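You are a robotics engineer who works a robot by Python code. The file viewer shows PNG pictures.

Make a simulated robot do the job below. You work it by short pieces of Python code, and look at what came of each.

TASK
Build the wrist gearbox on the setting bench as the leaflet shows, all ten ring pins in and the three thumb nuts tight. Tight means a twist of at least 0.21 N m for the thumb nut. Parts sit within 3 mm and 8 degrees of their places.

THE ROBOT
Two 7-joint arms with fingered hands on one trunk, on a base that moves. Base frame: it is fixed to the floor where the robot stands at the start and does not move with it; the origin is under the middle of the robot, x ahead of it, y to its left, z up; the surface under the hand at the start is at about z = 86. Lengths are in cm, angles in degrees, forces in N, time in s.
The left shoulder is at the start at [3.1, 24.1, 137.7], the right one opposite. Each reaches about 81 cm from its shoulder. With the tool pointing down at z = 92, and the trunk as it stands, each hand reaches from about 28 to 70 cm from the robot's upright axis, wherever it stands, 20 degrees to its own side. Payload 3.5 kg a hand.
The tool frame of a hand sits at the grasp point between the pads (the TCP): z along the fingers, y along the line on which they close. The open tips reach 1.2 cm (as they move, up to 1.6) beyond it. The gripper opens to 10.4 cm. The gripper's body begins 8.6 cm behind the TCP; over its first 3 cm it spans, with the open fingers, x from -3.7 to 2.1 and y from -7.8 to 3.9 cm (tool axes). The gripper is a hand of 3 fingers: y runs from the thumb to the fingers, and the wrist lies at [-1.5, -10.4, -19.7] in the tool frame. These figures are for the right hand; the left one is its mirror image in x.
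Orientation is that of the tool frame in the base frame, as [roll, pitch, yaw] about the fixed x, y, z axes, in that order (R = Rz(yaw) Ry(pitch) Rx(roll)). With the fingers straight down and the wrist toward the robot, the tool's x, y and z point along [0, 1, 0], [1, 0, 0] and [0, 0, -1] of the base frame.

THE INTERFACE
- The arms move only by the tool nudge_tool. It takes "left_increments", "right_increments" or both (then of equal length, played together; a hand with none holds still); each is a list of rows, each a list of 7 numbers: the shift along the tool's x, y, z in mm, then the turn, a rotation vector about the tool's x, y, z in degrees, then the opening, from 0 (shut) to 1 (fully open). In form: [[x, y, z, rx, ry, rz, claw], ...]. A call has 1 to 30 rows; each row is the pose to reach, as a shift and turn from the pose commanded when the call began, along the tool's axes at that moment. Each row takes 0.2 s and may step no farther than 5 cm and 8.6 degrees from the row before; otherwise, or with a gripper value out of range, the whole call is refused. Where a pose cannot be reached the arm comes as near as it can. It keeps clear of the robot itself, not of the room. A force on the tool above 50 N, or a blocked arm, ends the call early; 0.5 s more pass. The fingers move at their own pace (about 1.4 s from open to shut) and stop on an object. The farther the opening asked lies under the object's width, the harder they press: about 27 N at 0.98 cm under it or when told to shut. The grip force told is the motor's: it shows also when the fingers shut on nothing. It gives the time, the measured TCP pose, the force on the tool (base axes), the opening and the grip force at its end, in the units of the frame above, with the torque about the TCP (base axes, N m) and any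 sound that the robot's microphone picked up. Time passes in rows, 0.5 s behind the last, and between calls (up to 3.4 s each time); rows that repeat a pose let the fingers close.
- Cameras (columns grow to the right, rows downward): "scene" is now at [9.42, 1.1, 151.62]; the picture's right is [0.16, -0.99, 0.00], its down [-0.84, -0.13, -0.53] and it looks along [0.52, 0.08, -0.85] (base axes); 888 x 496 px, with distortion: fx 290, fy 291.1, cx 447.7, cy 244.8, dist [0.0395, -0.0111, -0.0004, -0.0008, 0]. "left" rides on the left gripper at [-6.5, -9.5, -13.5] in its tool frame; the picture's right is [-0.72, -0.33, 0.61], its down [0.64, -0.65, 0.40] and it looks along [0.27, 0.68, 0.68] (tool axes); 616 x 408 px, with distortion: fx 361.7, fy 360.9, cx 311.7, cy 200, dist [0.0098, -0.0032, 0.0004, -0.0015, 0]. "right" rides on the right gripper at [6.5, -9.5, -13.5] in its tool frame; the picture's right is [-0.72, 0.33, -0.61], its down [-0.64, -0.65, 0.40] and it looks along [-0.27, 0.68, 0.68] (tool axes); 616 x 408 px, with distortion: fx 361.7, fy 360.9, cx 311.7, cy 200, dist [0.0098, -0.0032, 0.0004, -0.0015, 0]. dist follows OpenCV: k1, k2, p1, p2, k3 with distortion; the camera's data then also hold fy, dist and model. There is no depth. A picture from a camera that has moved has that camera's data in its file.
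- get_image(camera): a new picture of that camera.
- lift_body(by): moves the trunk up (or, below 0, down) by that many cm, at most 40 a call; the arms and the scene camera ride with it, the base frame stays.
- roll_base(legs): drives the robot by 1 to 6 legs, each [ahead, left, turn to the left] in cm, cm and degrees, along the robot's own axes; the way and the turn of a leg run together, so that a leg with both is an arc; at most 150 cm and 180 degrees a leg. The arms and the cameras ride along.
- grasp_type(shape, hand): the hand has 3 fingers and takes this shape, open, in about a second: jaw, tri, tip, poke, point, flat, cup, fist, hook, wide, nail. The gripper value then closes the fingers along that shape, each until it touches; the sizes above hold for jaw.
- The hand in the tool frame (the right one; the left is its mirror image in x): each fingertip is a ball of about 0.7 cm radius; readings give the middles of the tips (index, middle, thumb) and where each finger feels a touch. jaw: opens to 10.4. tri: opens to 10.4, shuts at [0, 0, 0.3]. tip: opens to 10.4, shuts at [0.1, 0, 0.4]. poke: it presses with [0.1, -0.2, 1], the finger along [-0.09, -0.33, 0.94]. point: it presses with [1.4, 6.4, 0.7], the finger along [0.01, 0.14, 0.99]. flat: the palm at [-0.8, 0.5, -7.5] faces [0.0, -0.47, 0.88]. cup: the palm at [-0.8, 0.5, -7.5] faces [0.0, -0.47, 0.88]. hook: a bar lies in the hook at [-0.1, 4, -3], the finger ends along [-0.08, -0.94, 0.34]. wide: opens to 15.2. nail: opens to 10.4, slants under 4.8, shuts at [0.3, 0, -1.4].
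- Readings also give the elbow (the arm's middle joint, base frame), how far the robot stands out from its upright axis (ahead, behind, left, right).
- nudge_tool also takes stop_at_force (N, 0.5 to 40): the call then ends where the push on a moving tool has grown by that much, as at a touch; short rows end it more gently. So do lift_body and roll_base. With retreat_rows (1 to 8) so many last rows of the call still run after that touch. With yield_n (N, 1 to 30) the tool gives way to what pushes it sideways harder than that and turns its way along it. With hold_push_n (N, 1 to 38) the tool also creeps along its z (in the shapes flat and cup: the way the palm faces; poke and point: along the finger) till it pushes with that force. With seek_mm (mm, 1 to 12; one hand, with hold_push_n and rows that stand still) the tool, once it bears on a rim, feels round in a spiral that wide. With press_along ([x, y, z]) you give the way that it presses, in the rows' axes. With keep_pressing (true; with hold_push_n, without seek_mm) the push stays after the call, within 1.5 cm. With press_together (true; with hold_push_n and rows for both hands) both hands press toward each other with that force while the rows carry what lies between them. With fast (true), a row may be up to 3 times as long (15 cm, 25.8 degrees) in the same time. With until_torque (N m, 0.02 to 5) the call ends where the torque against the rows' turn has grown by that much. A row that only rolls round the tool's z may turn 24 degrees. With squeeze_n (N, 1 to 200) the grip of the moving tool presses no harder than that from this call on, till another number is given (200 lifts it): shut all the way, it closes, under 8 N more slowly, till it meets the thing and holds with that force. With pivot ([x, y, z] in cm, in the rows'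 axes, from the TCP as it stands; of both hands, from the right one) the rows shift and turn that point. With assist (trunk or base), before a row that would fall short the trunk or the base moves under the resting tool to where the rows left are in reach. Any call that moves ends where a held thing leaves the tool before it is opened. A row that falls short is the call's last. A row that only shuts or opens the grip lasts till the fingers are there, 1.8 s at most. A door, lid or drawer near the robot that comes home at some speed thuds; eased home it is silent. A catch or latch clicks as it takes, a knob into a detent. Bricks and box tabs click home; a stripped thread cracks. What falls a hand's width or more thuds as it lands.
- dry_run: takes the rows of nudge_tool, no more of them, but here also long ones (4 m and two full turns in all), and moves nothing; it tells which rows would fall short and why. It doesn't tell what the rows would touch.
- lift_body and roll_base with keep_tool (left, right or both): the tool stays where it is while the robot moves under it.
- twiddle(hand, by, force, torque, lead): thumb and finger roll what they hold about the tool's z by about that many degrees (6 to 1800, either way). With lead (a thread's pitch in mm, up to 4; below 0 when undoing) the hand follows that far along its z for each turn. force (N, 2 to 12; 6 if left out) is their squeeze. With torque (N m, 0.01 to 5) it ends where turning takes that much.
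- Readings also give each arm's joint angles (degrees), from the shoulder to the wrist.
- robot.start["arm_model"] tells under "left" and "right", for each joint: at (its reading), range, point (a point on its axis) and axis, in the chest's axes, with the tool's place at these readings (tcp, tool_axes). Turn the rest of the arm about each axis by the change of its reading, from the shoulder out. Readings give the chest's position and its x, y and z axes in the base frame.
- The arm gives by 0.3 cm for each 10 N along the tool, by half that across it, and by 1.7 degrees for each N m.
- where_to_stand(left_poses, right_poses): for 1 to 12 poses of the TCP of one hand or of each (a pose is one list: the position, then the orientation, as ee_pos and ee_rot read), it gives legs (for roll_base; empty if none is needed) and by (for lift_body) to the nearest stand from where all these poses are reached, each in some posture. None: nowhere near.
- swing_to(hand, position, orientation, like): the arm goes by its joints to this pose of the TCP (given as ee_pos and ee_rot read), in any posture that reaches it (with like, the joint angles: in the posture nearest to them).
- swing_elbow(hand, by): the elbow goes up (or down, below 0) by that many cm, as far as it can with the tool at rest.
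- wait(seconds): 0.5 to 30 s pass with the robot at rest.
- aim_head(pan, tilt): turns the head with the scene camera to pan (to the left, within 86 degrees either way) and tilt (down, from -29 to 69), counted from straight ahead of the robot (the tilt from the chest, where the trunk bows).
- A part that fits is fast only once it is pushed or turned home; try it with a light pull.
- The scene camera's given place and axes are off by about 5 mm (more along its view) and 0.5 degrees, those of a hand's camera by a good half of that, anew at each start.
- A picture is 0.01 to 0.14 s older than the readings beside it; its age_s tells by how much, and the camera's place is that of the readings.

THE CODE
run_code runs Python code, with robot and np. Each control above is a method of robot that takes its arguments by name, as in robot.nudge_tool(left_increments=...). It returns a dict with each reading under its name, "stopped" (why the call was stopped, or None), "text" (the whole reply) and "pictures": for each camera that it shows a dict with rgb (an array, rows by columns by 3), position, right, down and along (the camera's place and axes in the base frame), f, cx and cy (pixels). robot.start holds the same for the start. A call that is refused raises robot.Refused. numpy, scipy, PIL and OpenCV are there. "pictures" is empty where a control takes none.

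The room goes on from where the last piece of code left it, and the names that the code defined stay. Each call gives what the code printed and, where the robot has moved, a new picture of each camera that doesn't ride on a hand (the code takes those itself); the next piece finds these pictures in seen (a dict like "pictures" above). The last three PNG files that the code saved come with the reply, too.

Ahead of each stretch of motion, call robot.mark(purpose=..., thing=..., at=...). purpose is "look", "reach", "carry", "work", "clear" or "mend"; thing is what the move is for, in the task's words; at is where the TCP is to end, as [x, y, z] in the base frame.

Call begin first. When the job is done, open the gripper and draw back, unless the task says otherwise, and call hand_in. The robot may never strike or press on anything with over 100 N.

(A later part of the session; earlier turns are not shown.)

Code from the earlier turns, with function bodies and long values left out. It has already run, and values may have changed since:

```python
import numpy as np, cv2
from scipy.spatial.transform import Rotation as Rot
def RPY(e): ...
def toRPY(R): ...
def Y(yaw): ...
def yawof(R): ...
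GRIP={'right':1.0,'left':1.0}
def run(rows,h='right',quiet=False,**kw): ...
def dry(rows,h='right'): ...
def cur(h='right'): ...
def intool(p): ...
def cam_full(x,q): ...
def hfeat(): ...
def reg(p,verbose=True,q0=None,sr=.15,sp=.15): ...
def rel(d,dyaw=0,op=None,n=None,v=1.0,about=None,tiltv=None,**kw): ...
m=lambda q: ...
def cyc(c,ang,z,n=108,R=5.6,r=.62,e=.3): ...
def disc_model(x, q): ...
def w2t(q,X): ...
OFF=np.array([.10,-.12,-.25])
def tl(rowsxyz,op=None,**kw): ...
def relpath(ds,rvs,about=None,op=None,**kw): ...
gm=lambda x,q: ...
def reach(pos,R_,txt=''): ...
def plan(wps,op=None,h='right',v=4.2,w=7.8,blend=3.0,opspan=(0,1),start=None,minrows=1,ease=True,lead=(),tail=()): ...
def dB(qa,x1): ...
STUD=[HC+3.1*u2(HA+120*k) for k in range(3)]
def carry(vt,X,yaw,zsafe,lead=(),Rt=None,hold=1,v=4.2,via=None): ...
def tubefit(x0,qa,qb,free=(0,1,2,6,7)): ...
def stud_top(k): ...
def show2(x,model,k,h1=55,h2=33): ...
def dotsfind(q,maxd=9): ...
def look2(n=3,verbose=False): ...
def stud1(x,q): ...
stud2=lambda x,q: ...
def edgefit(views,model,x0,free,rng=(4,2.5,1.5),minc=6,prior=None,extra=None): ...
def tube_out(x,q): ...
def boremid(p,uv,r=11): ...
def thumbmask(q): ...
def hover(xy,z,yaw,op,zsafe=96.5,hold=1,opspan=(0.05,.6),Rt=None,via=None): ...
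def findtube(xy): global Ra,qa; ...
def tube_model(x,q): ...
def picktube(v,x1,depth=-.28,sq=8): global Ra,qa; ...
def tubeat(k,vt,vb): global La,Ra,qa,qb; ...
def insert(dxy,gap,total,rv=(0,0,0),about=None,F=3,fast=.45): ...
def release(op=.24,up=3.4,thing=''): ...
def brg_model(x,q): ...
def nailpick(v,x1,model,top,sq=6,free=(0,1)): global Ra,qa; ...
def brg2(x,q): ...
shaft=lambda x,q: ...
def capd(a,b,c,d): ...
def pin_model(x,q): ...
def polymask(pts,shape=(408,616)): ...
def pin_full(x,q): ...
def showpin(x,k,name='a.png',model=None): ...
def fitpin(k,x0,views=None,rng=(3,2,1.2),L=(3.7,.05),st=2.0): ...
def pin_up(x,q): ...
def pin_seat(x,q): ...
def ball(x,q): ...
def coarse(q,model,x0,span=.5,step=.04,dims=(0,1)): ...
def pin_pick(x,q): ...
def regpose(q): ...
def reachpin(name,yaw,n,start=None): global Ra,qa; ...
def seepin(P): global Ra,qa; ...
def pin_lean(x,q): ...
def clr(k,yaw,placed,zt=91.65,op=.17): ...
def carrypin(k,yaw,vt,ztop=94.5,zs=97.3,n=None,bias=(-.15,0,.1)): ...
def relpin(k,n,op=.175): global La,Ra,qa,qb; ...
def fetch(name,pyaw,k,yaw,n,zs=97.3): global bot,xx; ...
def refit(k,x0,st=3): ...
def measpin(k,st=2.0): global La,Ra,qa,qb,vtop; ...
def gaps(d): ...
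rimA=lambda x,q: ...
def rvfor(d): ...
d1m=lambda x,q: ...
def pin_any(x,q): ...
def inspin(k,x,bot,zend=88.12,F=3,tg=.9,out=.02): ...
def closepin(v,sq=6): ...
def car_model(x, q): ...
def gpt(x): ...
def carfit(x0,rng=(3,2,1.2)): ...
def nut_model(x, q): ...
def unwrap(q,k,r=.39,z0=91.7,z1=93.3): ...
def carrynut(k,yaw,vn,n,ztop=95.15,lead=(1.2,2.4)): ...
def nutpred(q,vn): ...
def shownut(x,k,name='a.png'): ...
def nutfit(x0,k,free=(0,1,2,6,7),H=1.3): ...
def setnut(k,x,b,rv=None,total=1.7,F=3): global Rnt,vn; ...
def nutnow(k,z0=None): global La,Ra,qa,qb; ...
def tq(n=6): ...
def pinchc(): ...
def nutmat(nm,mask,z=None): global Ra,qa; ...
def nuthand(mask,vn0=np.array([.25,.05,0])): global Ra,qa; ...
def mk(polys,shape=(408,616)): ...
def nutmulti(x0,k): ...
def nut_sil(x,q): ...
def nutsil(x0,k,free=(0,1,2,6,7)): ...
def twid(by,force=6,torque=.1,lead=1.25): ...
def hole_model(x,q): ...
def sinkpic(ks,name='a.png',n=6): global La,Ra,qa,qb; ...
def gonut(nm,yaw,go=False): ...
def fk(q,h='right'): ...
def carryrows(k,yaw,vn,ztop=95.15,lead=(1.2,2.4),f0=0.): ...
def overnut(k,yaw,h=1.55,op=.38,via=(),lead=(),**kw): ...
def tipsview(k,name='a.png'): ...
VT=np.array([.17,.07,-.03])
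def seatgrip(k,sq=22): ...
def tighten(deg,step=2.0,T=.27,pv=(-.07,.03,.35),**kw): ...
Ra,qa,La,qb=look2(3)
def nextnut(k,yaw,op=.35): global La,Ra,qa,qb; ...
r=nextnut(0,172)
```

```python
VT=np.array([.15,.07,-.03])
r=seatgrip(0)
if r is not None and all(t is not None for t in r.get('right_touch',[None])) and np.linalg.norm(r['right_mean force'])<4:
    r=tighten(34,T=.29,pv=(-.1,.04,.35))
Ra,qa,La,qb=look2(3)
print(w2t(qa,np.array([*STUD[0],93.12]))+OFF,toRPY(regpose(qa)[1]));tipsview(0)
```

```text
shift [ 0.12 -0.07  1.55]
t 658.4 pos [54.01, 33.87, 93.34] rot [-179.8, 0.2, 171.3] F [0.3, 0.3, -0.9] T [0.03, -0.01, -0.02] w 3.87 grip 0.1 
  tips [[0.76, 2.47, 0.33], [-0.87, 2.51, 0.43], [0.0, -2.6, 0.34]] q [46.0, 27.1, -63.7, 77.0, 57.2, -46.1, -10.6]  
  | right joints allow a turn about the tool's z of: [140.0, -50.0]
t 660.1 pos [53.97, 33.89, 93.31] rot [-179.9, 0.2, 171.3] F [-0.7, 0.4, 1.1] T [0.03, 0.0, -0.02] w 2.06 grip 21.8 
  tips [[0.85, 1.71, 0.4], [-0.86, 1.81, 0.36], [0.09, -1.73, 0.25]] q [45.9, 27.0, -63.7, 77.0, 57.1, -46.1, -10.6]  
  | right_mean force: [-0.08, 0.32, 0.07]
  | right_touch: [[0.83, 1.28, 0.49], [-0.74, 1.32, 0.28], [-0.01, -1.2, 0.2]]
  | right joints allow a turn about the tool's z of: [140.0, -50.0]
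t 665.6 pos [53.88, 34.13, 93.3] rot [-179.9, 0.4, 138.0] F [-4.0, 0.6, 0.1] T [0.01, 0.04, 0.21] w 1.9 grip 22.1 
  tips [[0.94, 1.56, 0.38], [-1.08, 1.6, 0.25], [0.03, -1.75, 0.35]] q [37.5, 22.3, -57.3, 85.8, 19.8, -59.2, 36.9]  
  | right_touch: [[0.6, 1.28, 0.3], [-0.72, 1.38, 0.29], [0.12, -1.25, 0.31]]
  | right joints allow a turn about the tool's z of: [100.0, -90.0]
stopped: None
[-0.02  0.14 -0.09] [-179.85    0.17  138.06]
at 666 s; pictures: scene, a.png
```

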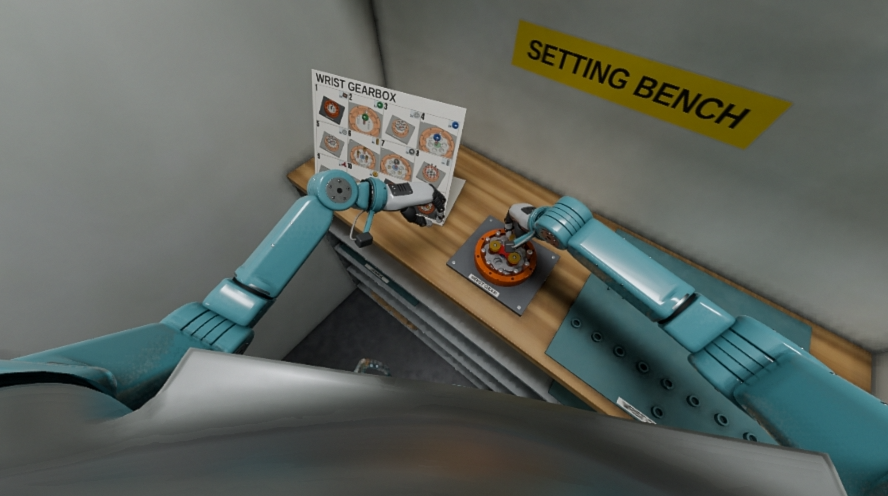

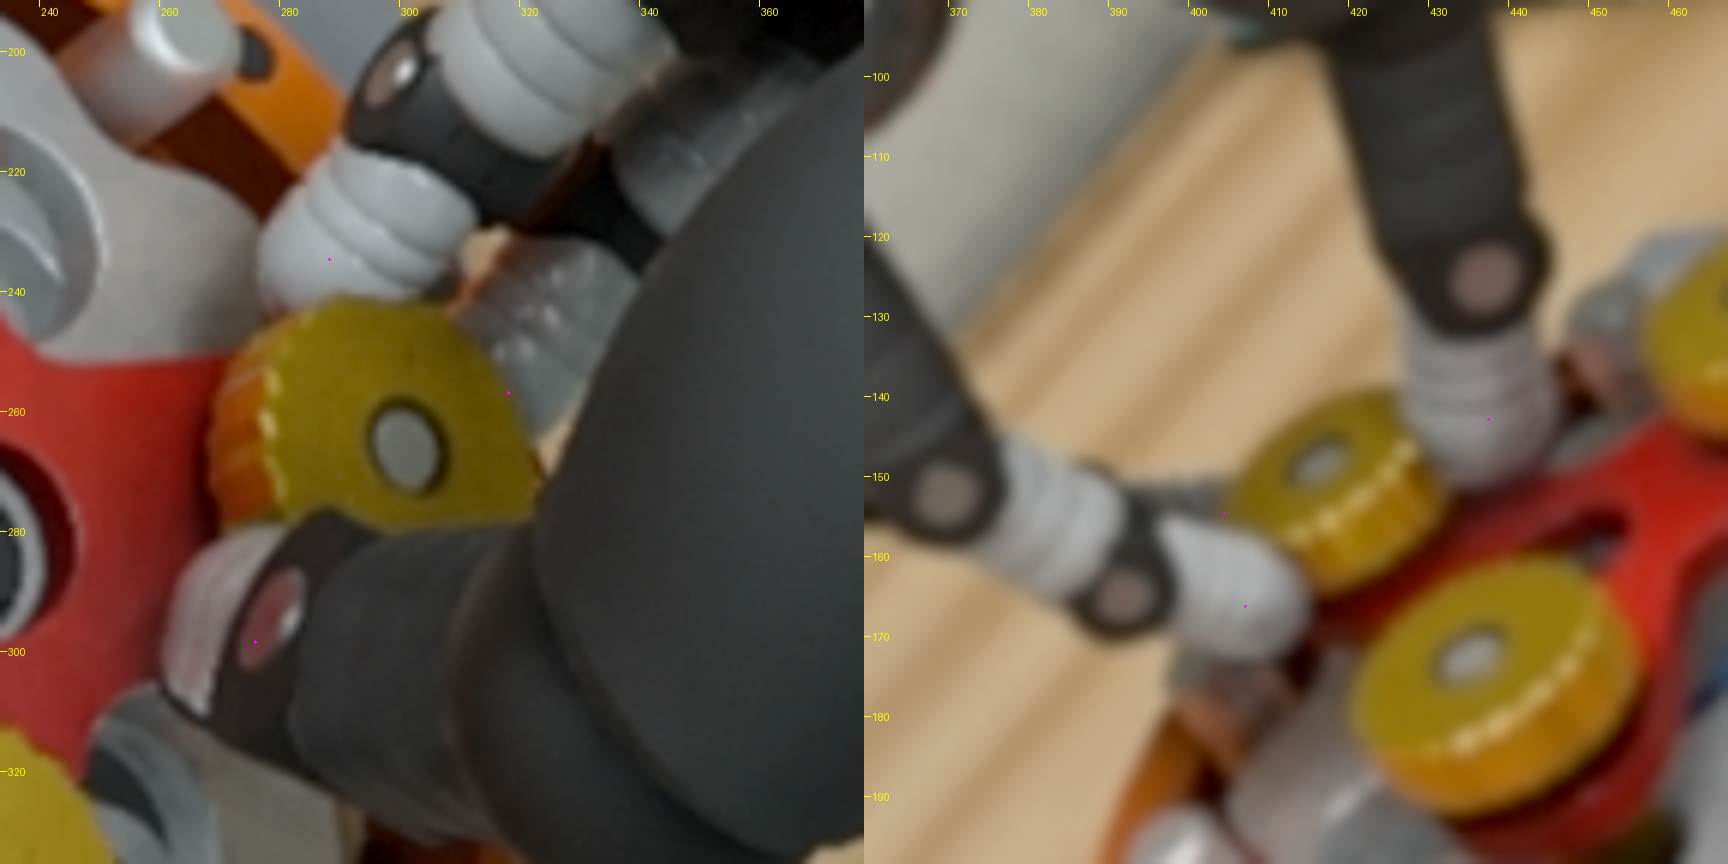

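```python
r=tighten(20,T=.09,pv=(-.15,.07,.35))
Ra,qa,La,qb=look2(3)
print(w2t(qa,np.array([*STUD[0],93.12]))+OFF,toRPY(regpose(qa)[1]));tipsview(0)
```

```text
t 667.9 pos [53.76, 34.38, 93.35] rot [179.9, 0.0, 117.9] F [-4.8, 5.6, 0.2] T [0.01, -0.03, 0.11] w 1.64 grip 22.1 
  tips [[0.8, 1.1, 0.26], [-0.94, 1.74, 0.43], [0.16, -1.39, 0.22]] q [34.2, 15.6, -53.7, 85.3, 4.7, -71.3, 55.8]  
  | right_touch: [[0.63, 0.91, 0.28], [-0.92, 1.5, 0.39], [0.17, -1.0, 0.13]]
  | right joints allow a turn about the tool's z of: [80.0, -110.0]
stopped: None
[-0.33  0.2  -0.08] [179.99  -0.19 117.89]
at 668 s; pictures: scene, a.png
```

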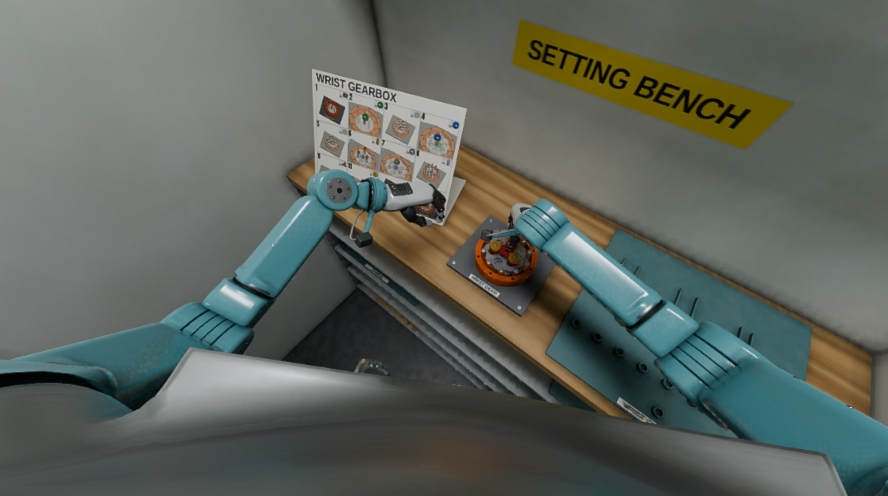

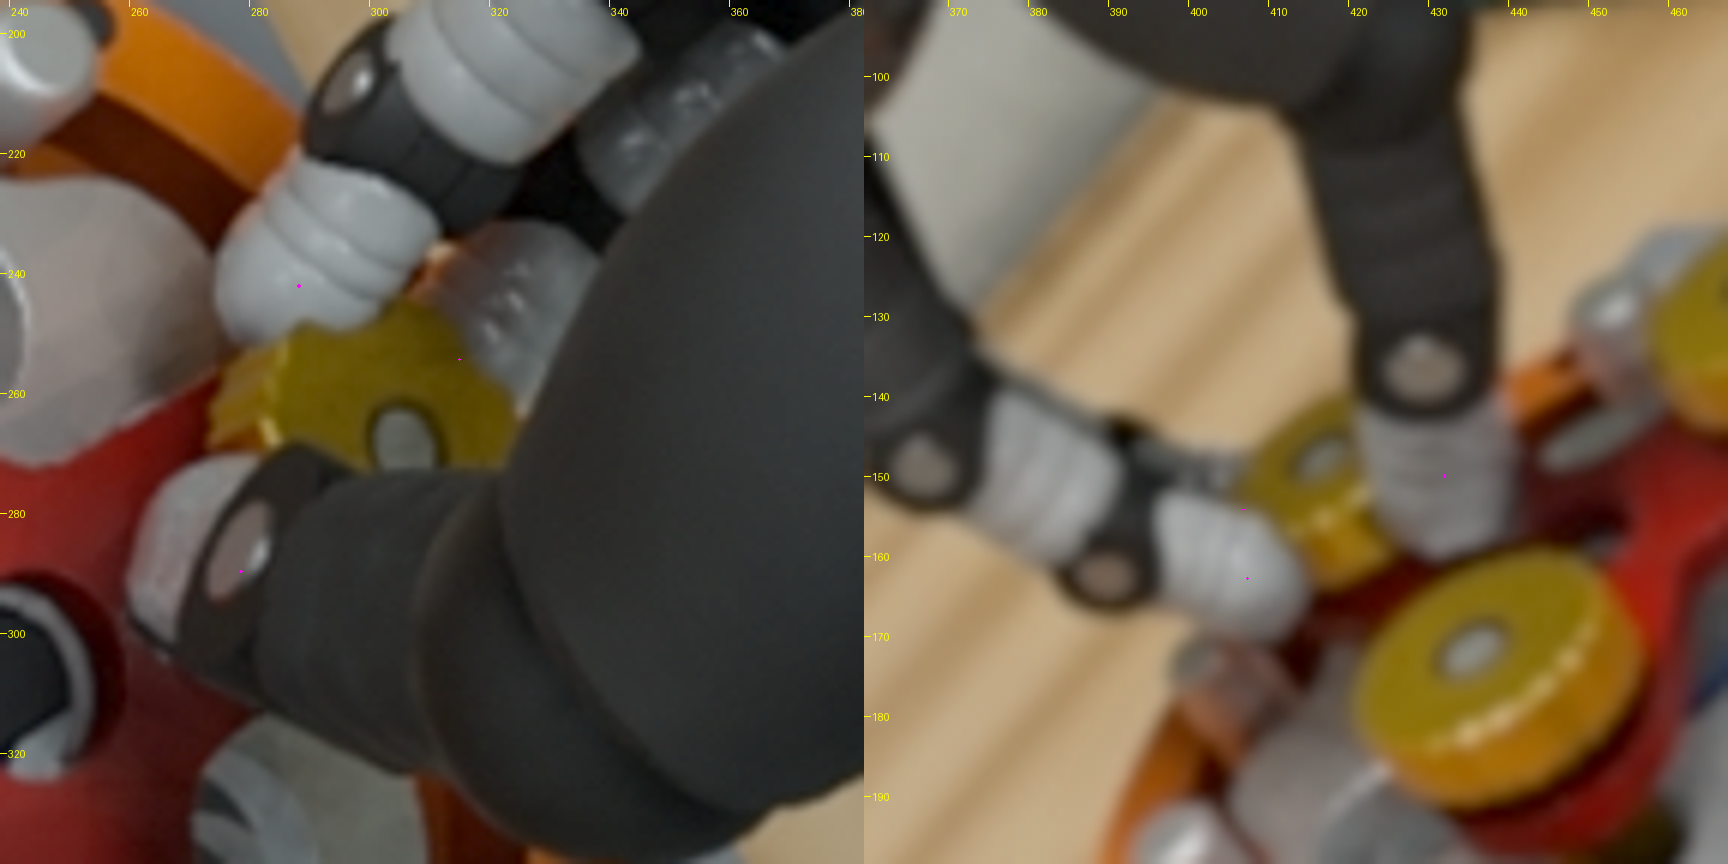

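```python
def regrip(k,back,op=.35):
    global Ra,qa,La,qb
    v=w2t(qa,np.array([*STUD[k],93.12]))+OFF;p,R=cur()
    robot.mark(purpose="mend",thing="thumb nut",at=[float(x) for x in p+R@(v-VT)])
    rows=[];n=max(2,int(np.ceil(abs(back)/7.5)))
    for f,a in [(.4,0),(.9,0)]+[(1,-back*(i+1)/n) for i in range(n)]:
        A=Rot.from_rotvec([0,0,np.radians(a)]).as_matrix();d=(v-OFF)-A@(VT-OFF) if f==1 else (v-VT)*f
        rows.append([*map(float,d*10),0,0,float(a),op])
    r=run(rows+[rows[-1]])
    Ra,qa,La,qb=look2(3);print(w2t(qa,np.array([*STUD[k],93.12]))+OFF,toRPY(regpose(qa)[1]));tipsview(k);return r
r=regrip(0,37)
sinkpic([0],'b.png',3)
```

```text
t 669.8 pos [54.61, 33.54, 93.34] rot [-179.9, 0.6, 154.7] F [0.5, -0.4, -0.3] T [0.01, 0.03, 0.03] w 3.86 grip 0.0 
  tips [[0.79, 2.64, 0.29], [-0.86, 2.47, 0.45], [-0.02, -2.66, 0.31]] q [42.2, 26.7, -61.2, 82.5, 37.4, -49.8, 15.8]  
  | right joints allow a turn about the tool's z of: [120.0, -70.0]
[ 0.76  0.18 -0.02] [-179.83    0.47  154.72]
0 hole c [0.11 0.07] r 0.439 stud c [0.06 0.05] r 0.309 stud above nut top -0.061 e [-0.68 -0.47]
at 670 s; pictures: scene, a.png, b.png
```

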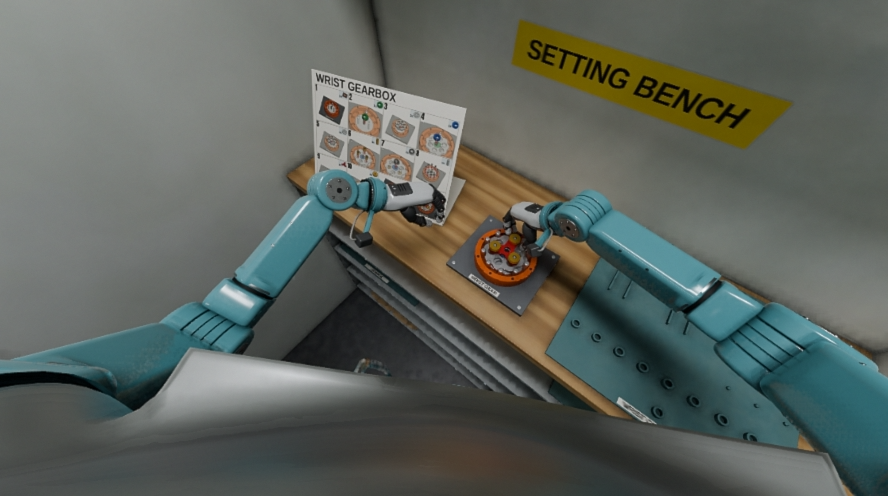

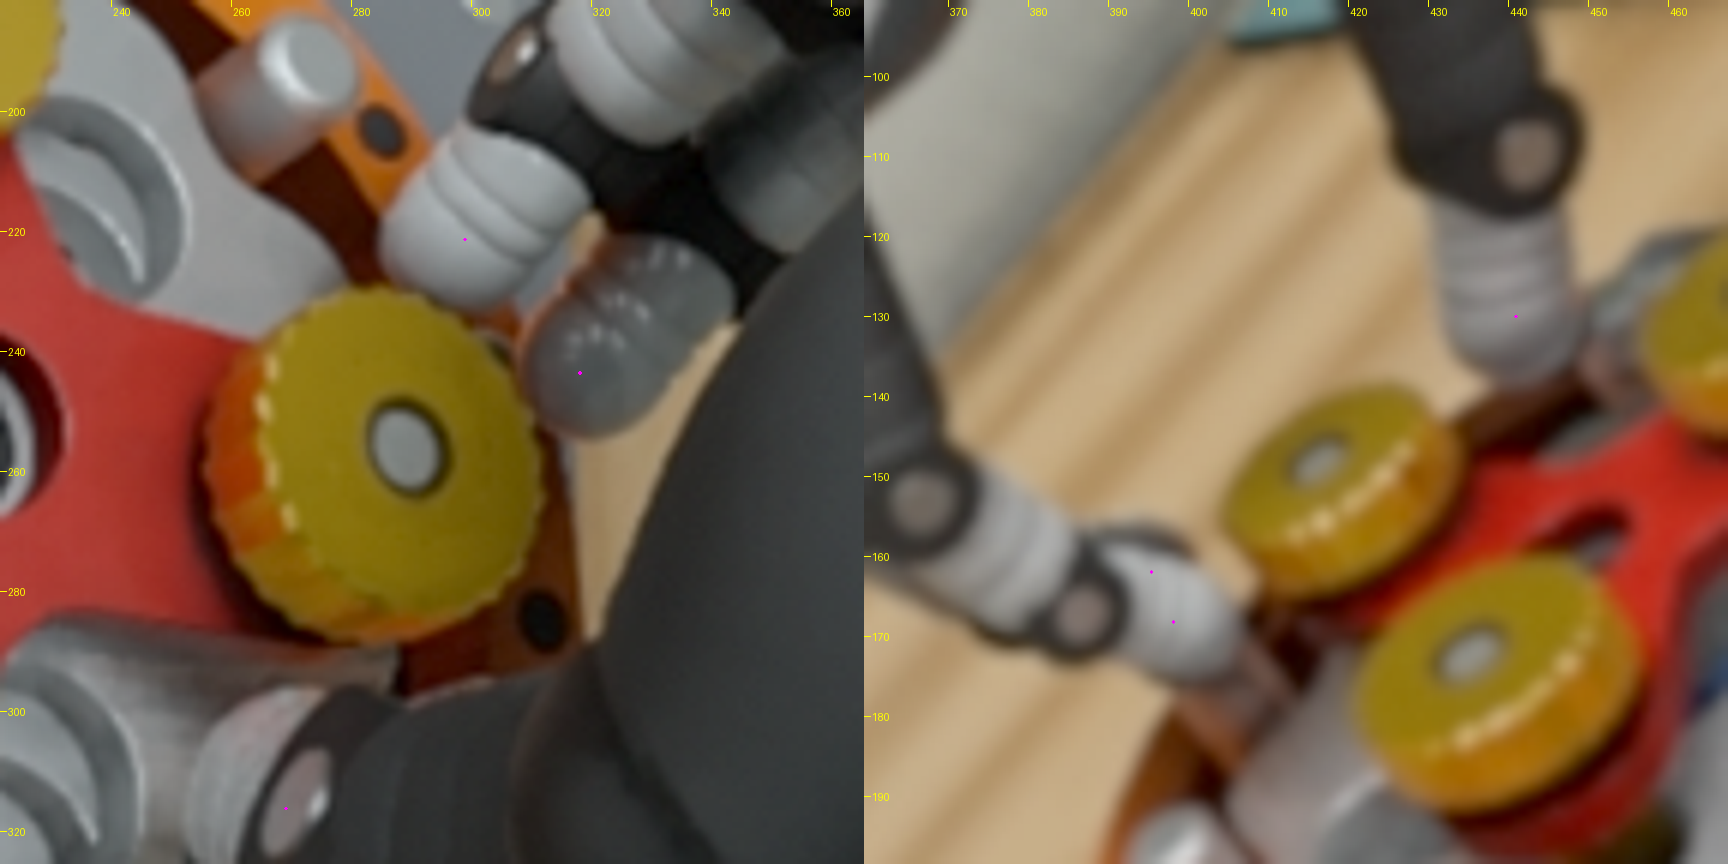

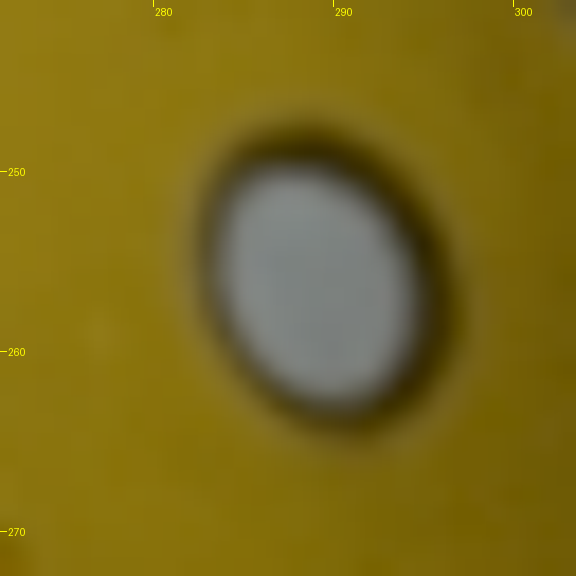

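```python
v=w2t(qa,np.array([*STUD[0],93.12]))+OFF;d=v-np.array([.2,.07,-.04]);print(d)
p,R=cur();robot.mark(purpose="work",thing="thumb nut",at=[float(x) for x in p+R@d])
g=GRIP['right']
r=run([[*map(float,d*6),0,0,0,g],[*map(float,d*10),0,0,0,g],[*map(float,d*10),0,0,0,.3],[*map(float,d*10),0,0,0,0],[*map(float,d*10),0,0,0,0]],squeeze_n=200)
Ra,qa,La,qb=look2(3);print(w2t(qa,np.array([*STUD[0],93.12]))+OFF,toRPY(regpose(qa)[1]));tipsview(0)
```

```text
[0.56 0.11 0.02]
t 672.5 pos [54.17, 33.91, 93.52] rot [-179.9, 0.4, 154.5] F [0.2, 1.3, 0.6] T [-0.01, -0.01, -0.06] w 1.82 grip 27.0 
  tips [[0.98, 1.46, 0.41], [-0.86, 1.44, 0.42], [0.06, -1.7, 0.24]] q [42.0, 26.1, -61.2, 82.8, 36.4, -50.3, 16.8]  
  | right_mean force: [0.32, 1.31, -0.08]
  | right_touch: [[0.77, 1.09, 0.45], [-0.66, 1.12, 0.37], [0.01, -1.34, 0.14]]
  | right joints allow a turn about the tool's z of: [120.0, -70.0]
[ 0.21  0.02 -0.04] [-179.91    0.36  154.56]
at 672 s; pictures: scene, a.png
```

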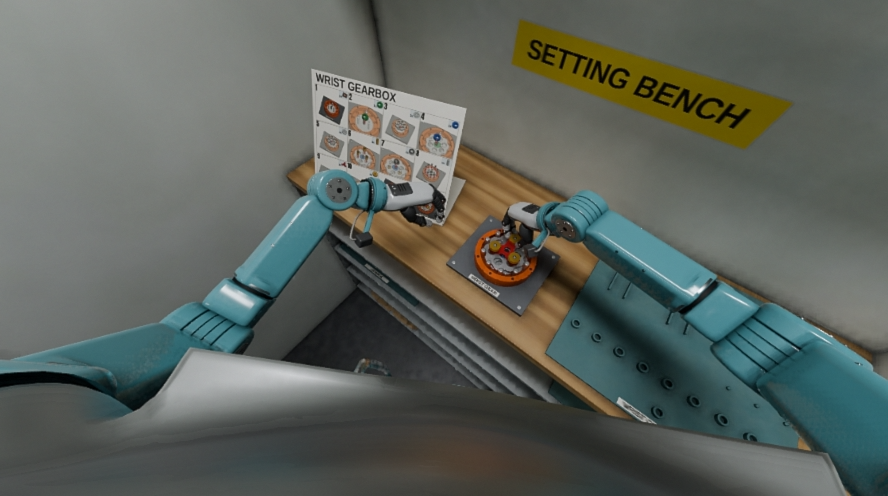

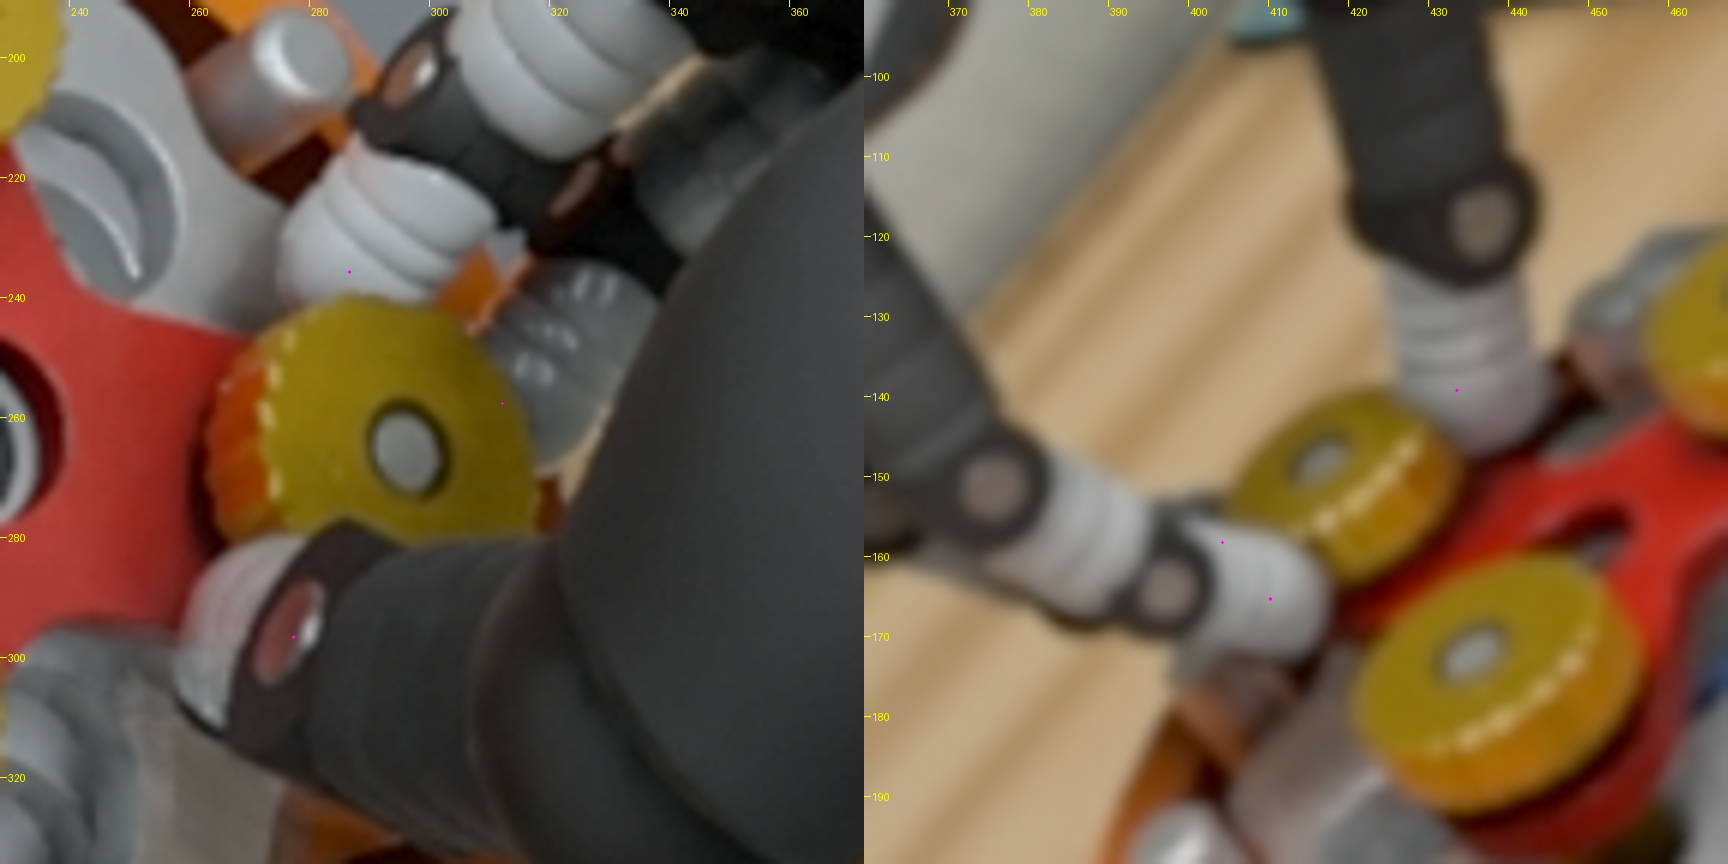

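```python
r=tighten(15,step=2.5,T=.32,pv=(0,0,.35))
Ra,qa,La,qb=look2(3);print(w2t(qa,np.array([*STUD[0],93.12]))+OFF,toRPY(regpose(qa)[1]));tipsview(0)
```

```text
t 674.1 pos [54.03, 34.13, 93.47] rot [179.8, 0.4, 139.7] F [0.3, 2.3, 0.4] T [0.05, 0.01, 0.15] w 1.77 grip 27.3 
  tips [[0.88, 1.44, 0.38], [-0.97, 1.59, 0.38], [-0.25, -1.65, 0.23]] q [37.7, 22.9, -57.4, 86.0, 20.9, -58.2, 35.1]  
  | right_touch: [[0.71, 1.08, 0.45], [-0.81, 1.18, 0.49], [-0.29, -1.31, 0.24]]
  | right joints allow a turn about the tool's z of: [110.0, -90.0]
stopped: None
[ 0.05  0.06 -0.02] [179.97   0.31 139.79]
at 674 s; pictures: scene, a.png
```

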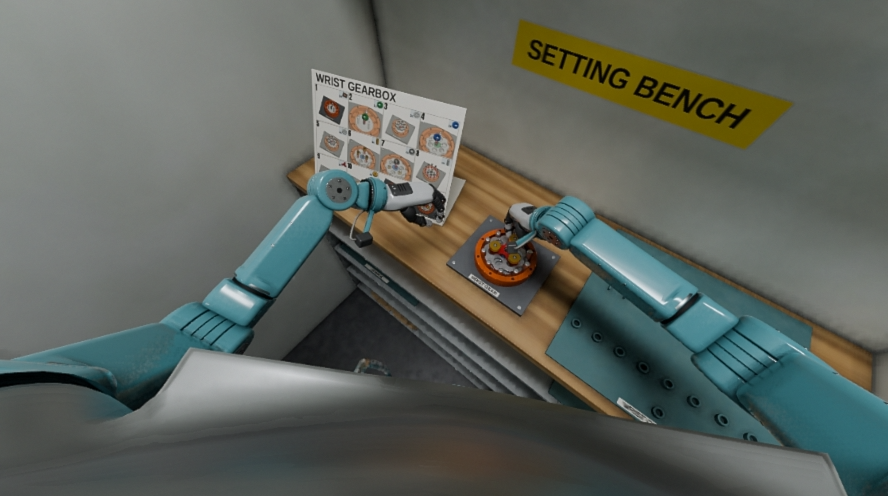

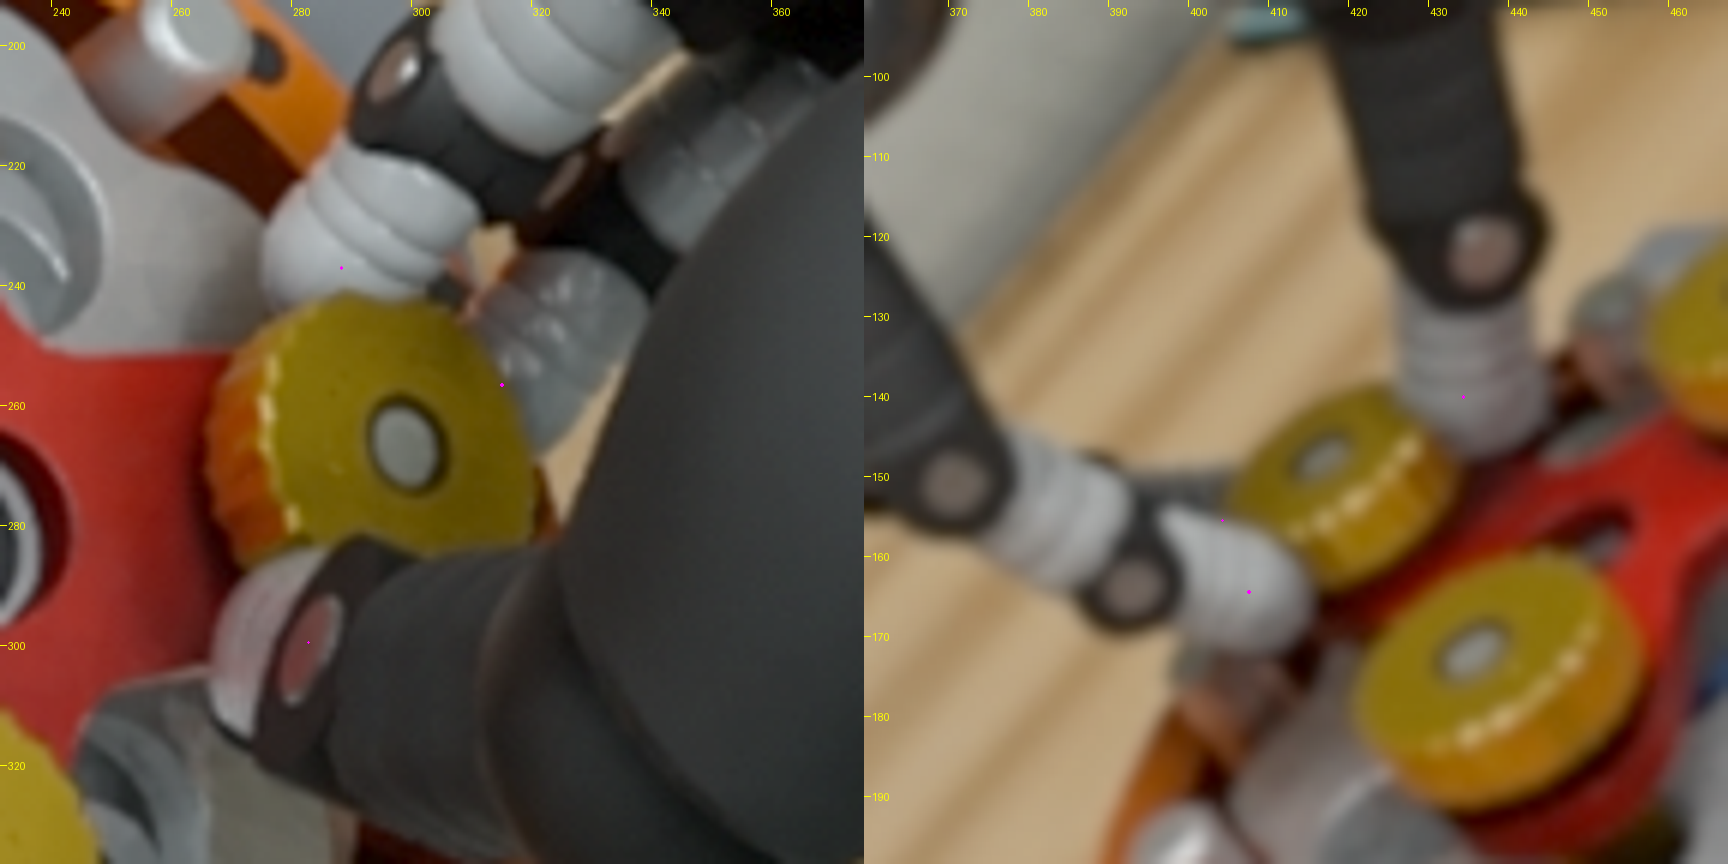

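```python
r=tighten(14,step=2,T=.13,pv=(-.1,0,.35))
Ra,qa,La,qb=look2(3);print(w2t(qa,np.array([*STUD[0],93.12]))+OFF,toRPY(regpose(qa)[1]));tipsview(0)
```

```text
t 675.6 pos [54.02, 34.16, 93.45] rot [180.0, 0.0, 132.8] F [-0.2, 0.9, -0.4] T [0.01, 0.05, 0.25] w 1.72 grip 27.0 
  tips [[1.07, 1.43, 0.26], [-1.15, 1.55, 0.42], [-0.16, -1.65, 0.22]] q [36.2, 20.9, -55.8, 86.2, 15.4, -62.1, 42.0] STOP stopped in row 5 (right hand): the torque grew by the amount asked; the commanded pose is now the measured one
  | right_touch: [[0.69, 1.17, 0.29], [-0.87, 1.22, 0.4], [-0.25, -1.29, 0.14]]
  | right joints allow a turn about the tool's z of: [100.0, -90.0]
  | stopped in row 5 (right hand): the torque grew by the amount asked; the commanded pose is now the measured one
stopped: stopped in row 5 (right hand): the torque grew by the amount asked; the commanded pose is now the measured one
[ 0.04  0.07 -0.07] [179.97  -0.06 132.82]
at 676 s; pictures: scene, a.png
```

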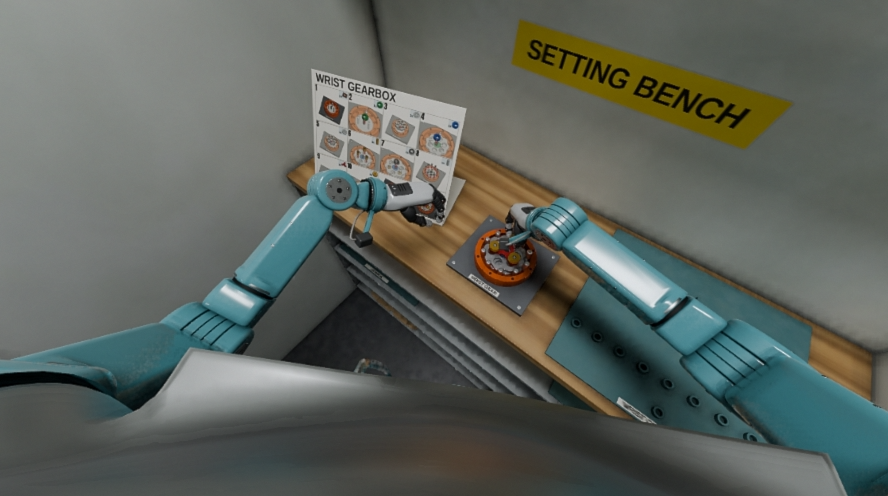

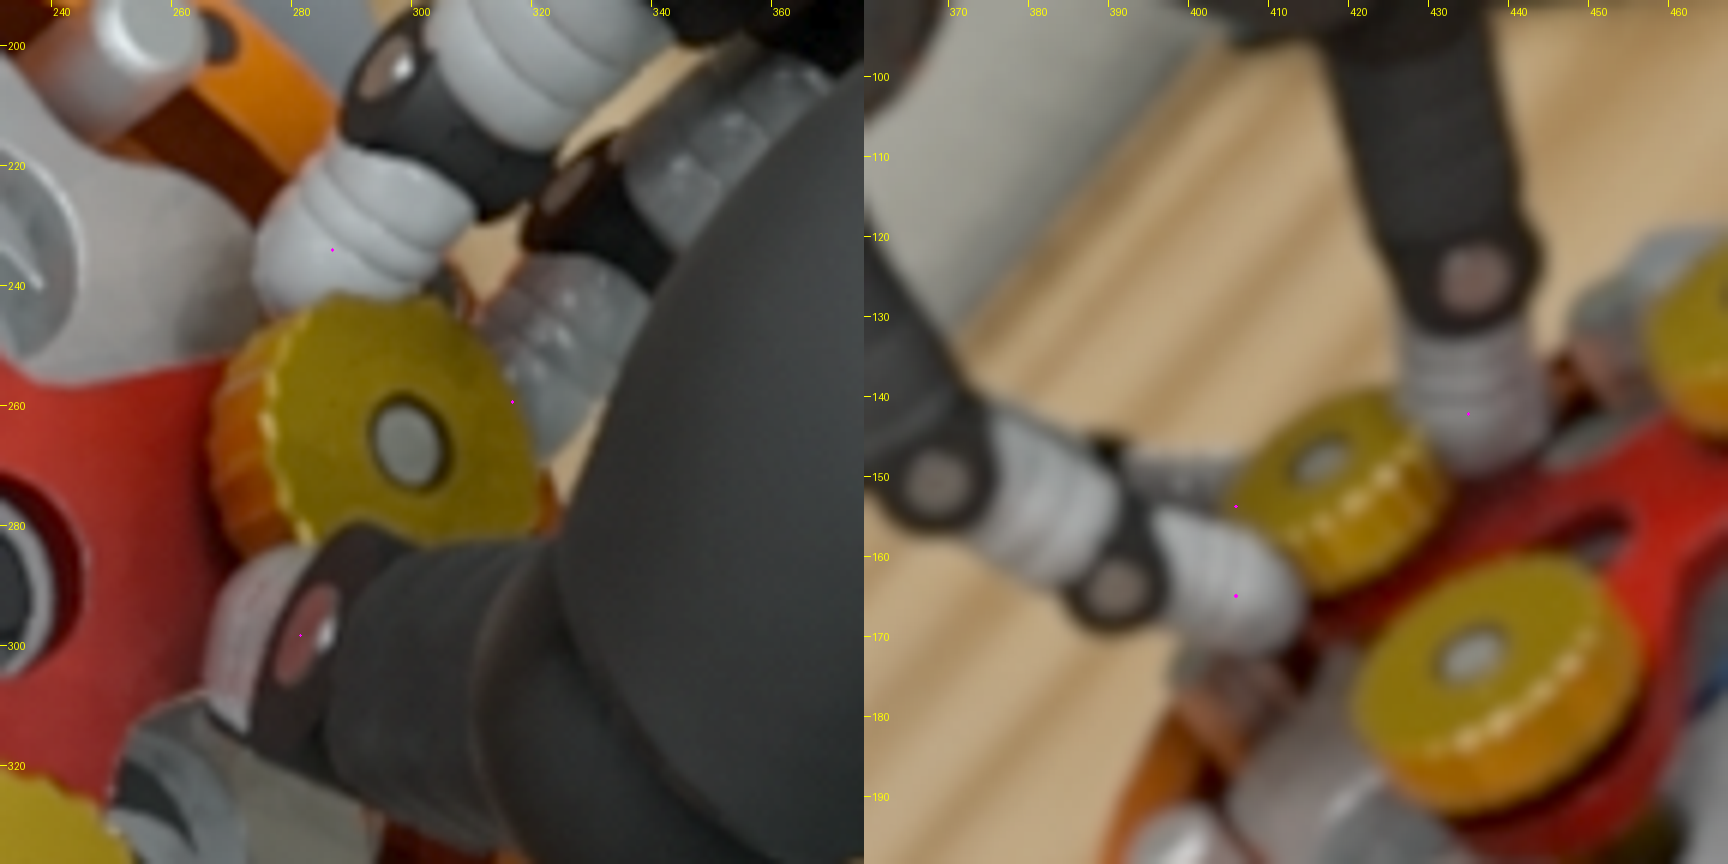

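```python
r=tighten(7.5,step=1.5,T=.06,pv=(-.1,0,.35))
Ra,qa,La,qb=look2(3);print(w2t(qa,np.array([*STUD[0],93.12]))+OFF,toRPY(regpose(qa)[1]));tipsview(0)
```

```text
t 677.0 pos [54.03, 34.17, 93.44] rot [179.8, -0.1, 129.0] F [-0.9, 0.5, 0.3] T [0.01, 0.01, 0.27] w 1.72 grip 27.1 
  tips [[1.07, 1.43, 0.26], [-1.15, 1.55, 0.42], [-0.16, -1.65, 0.22]] q [35.4, 19.7, -55.0, 86.3, 12.4, -64.3, 45.6] STOP stopped in row 4 (right hand): the torque grew by the amount asked; the commanded pose is now the measured one
  | right_touch: [[0.76, 1.14, 0.26], [-0.91, 1.14, 0.39], [-0.11, -1.3, 0.22]]
  | right joints allow a turn about the tool's z of: [100.0, -100.0]
  | stopped in row 4 (right hand): the torque grew by the amount asked; the commanded pose is now the measured one
stopped: stopped in row 4 (right hand): the torque grew by the amount asked; the commanded pose is now the measured one
[ 0.05  0.07 -0.07] [179.83  -0.17 129.06]
at 677 s; pictures: scene, a.png
```

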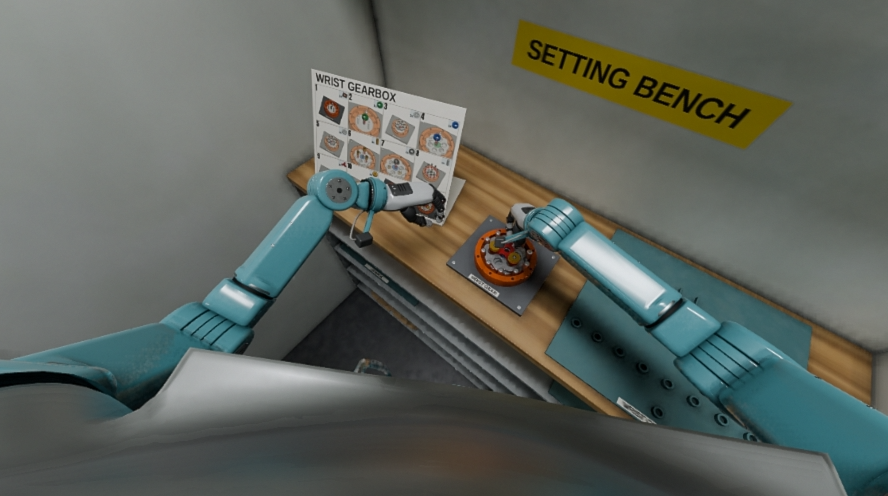

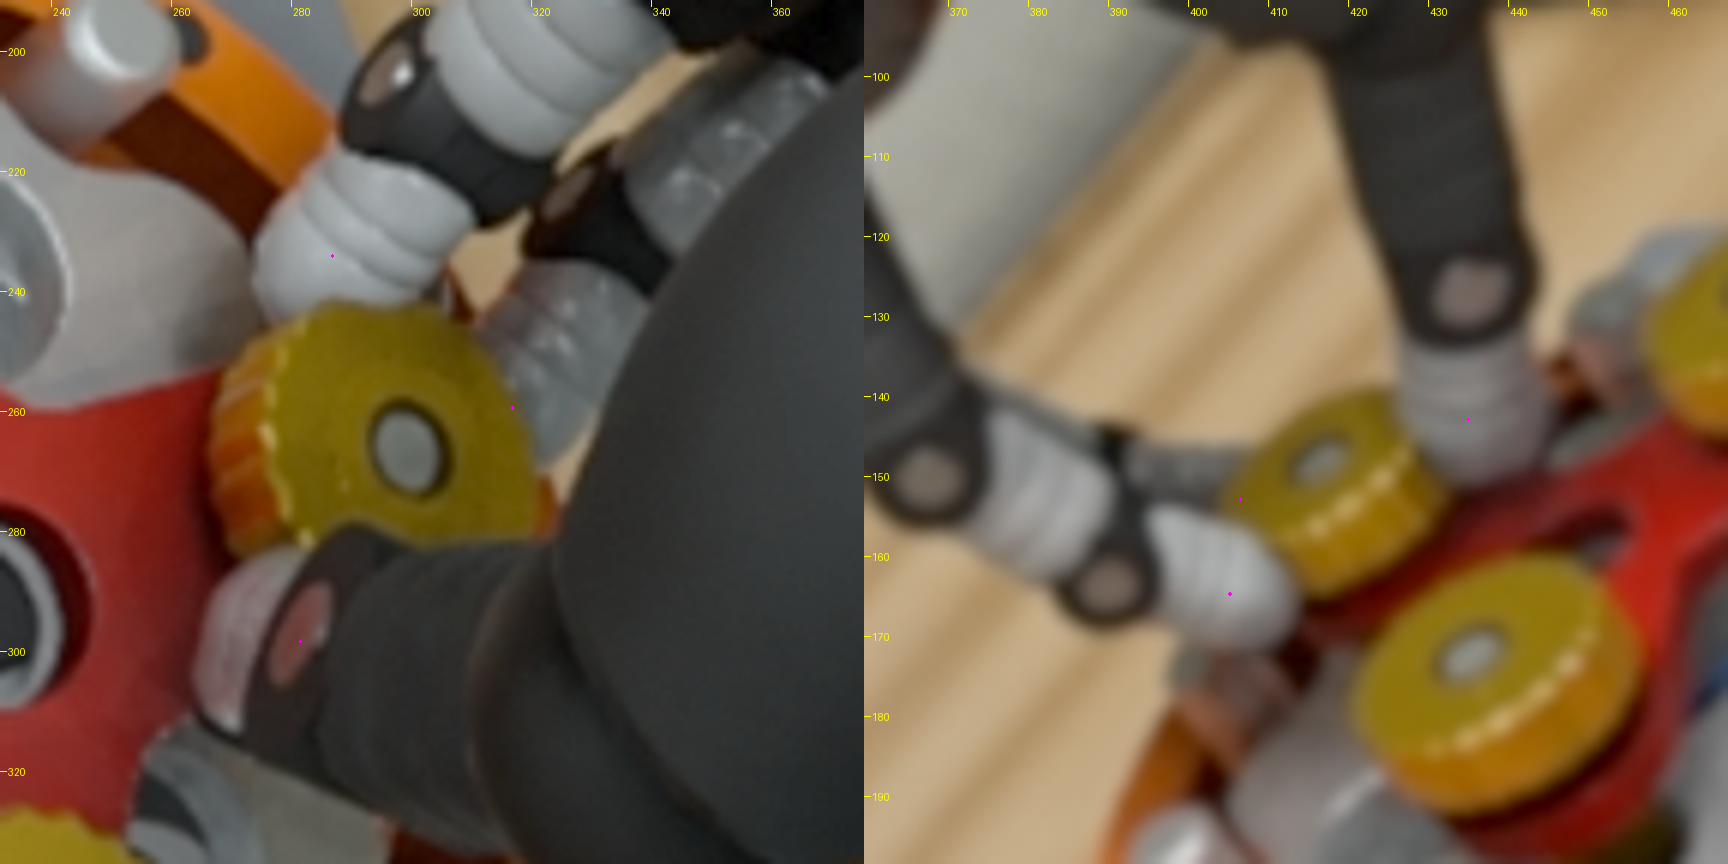

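```python
VT=np.array([.21,.05,-.04])
r=nextnut(2,153,op=.34)
```

```text
9 rows; every row is in reach
right fingertips at the last pose, as now bent (base frame): [[49.4, 32.8, 94.6], [51.4, 32.0, 94.5], [49.1, 29.5, 94.7]]
t 679.8 pos [49.69, 31.11, 94.86] rot [-180.0, 0.0, 152.3] F [0.7, 0.2, 0.2] T [0.01, -0.01, -0.01] w 3.67 grip 0.0 
  tips [[0.93, 2.54, 0.42], [-0.93, 2.47, 0.45], [0.1, -2.66, 0.18]] q [34.6, 31.0, -58.2, 99.1, 28.4, -57.9, 25.7]  
  | right joints allow a turn about the tool's z of: [120.0, -120.0]
[0.39 0.08 1.42] [-179.83    0.23  152.31]
at 680 s; pictures: scene, a.png
```

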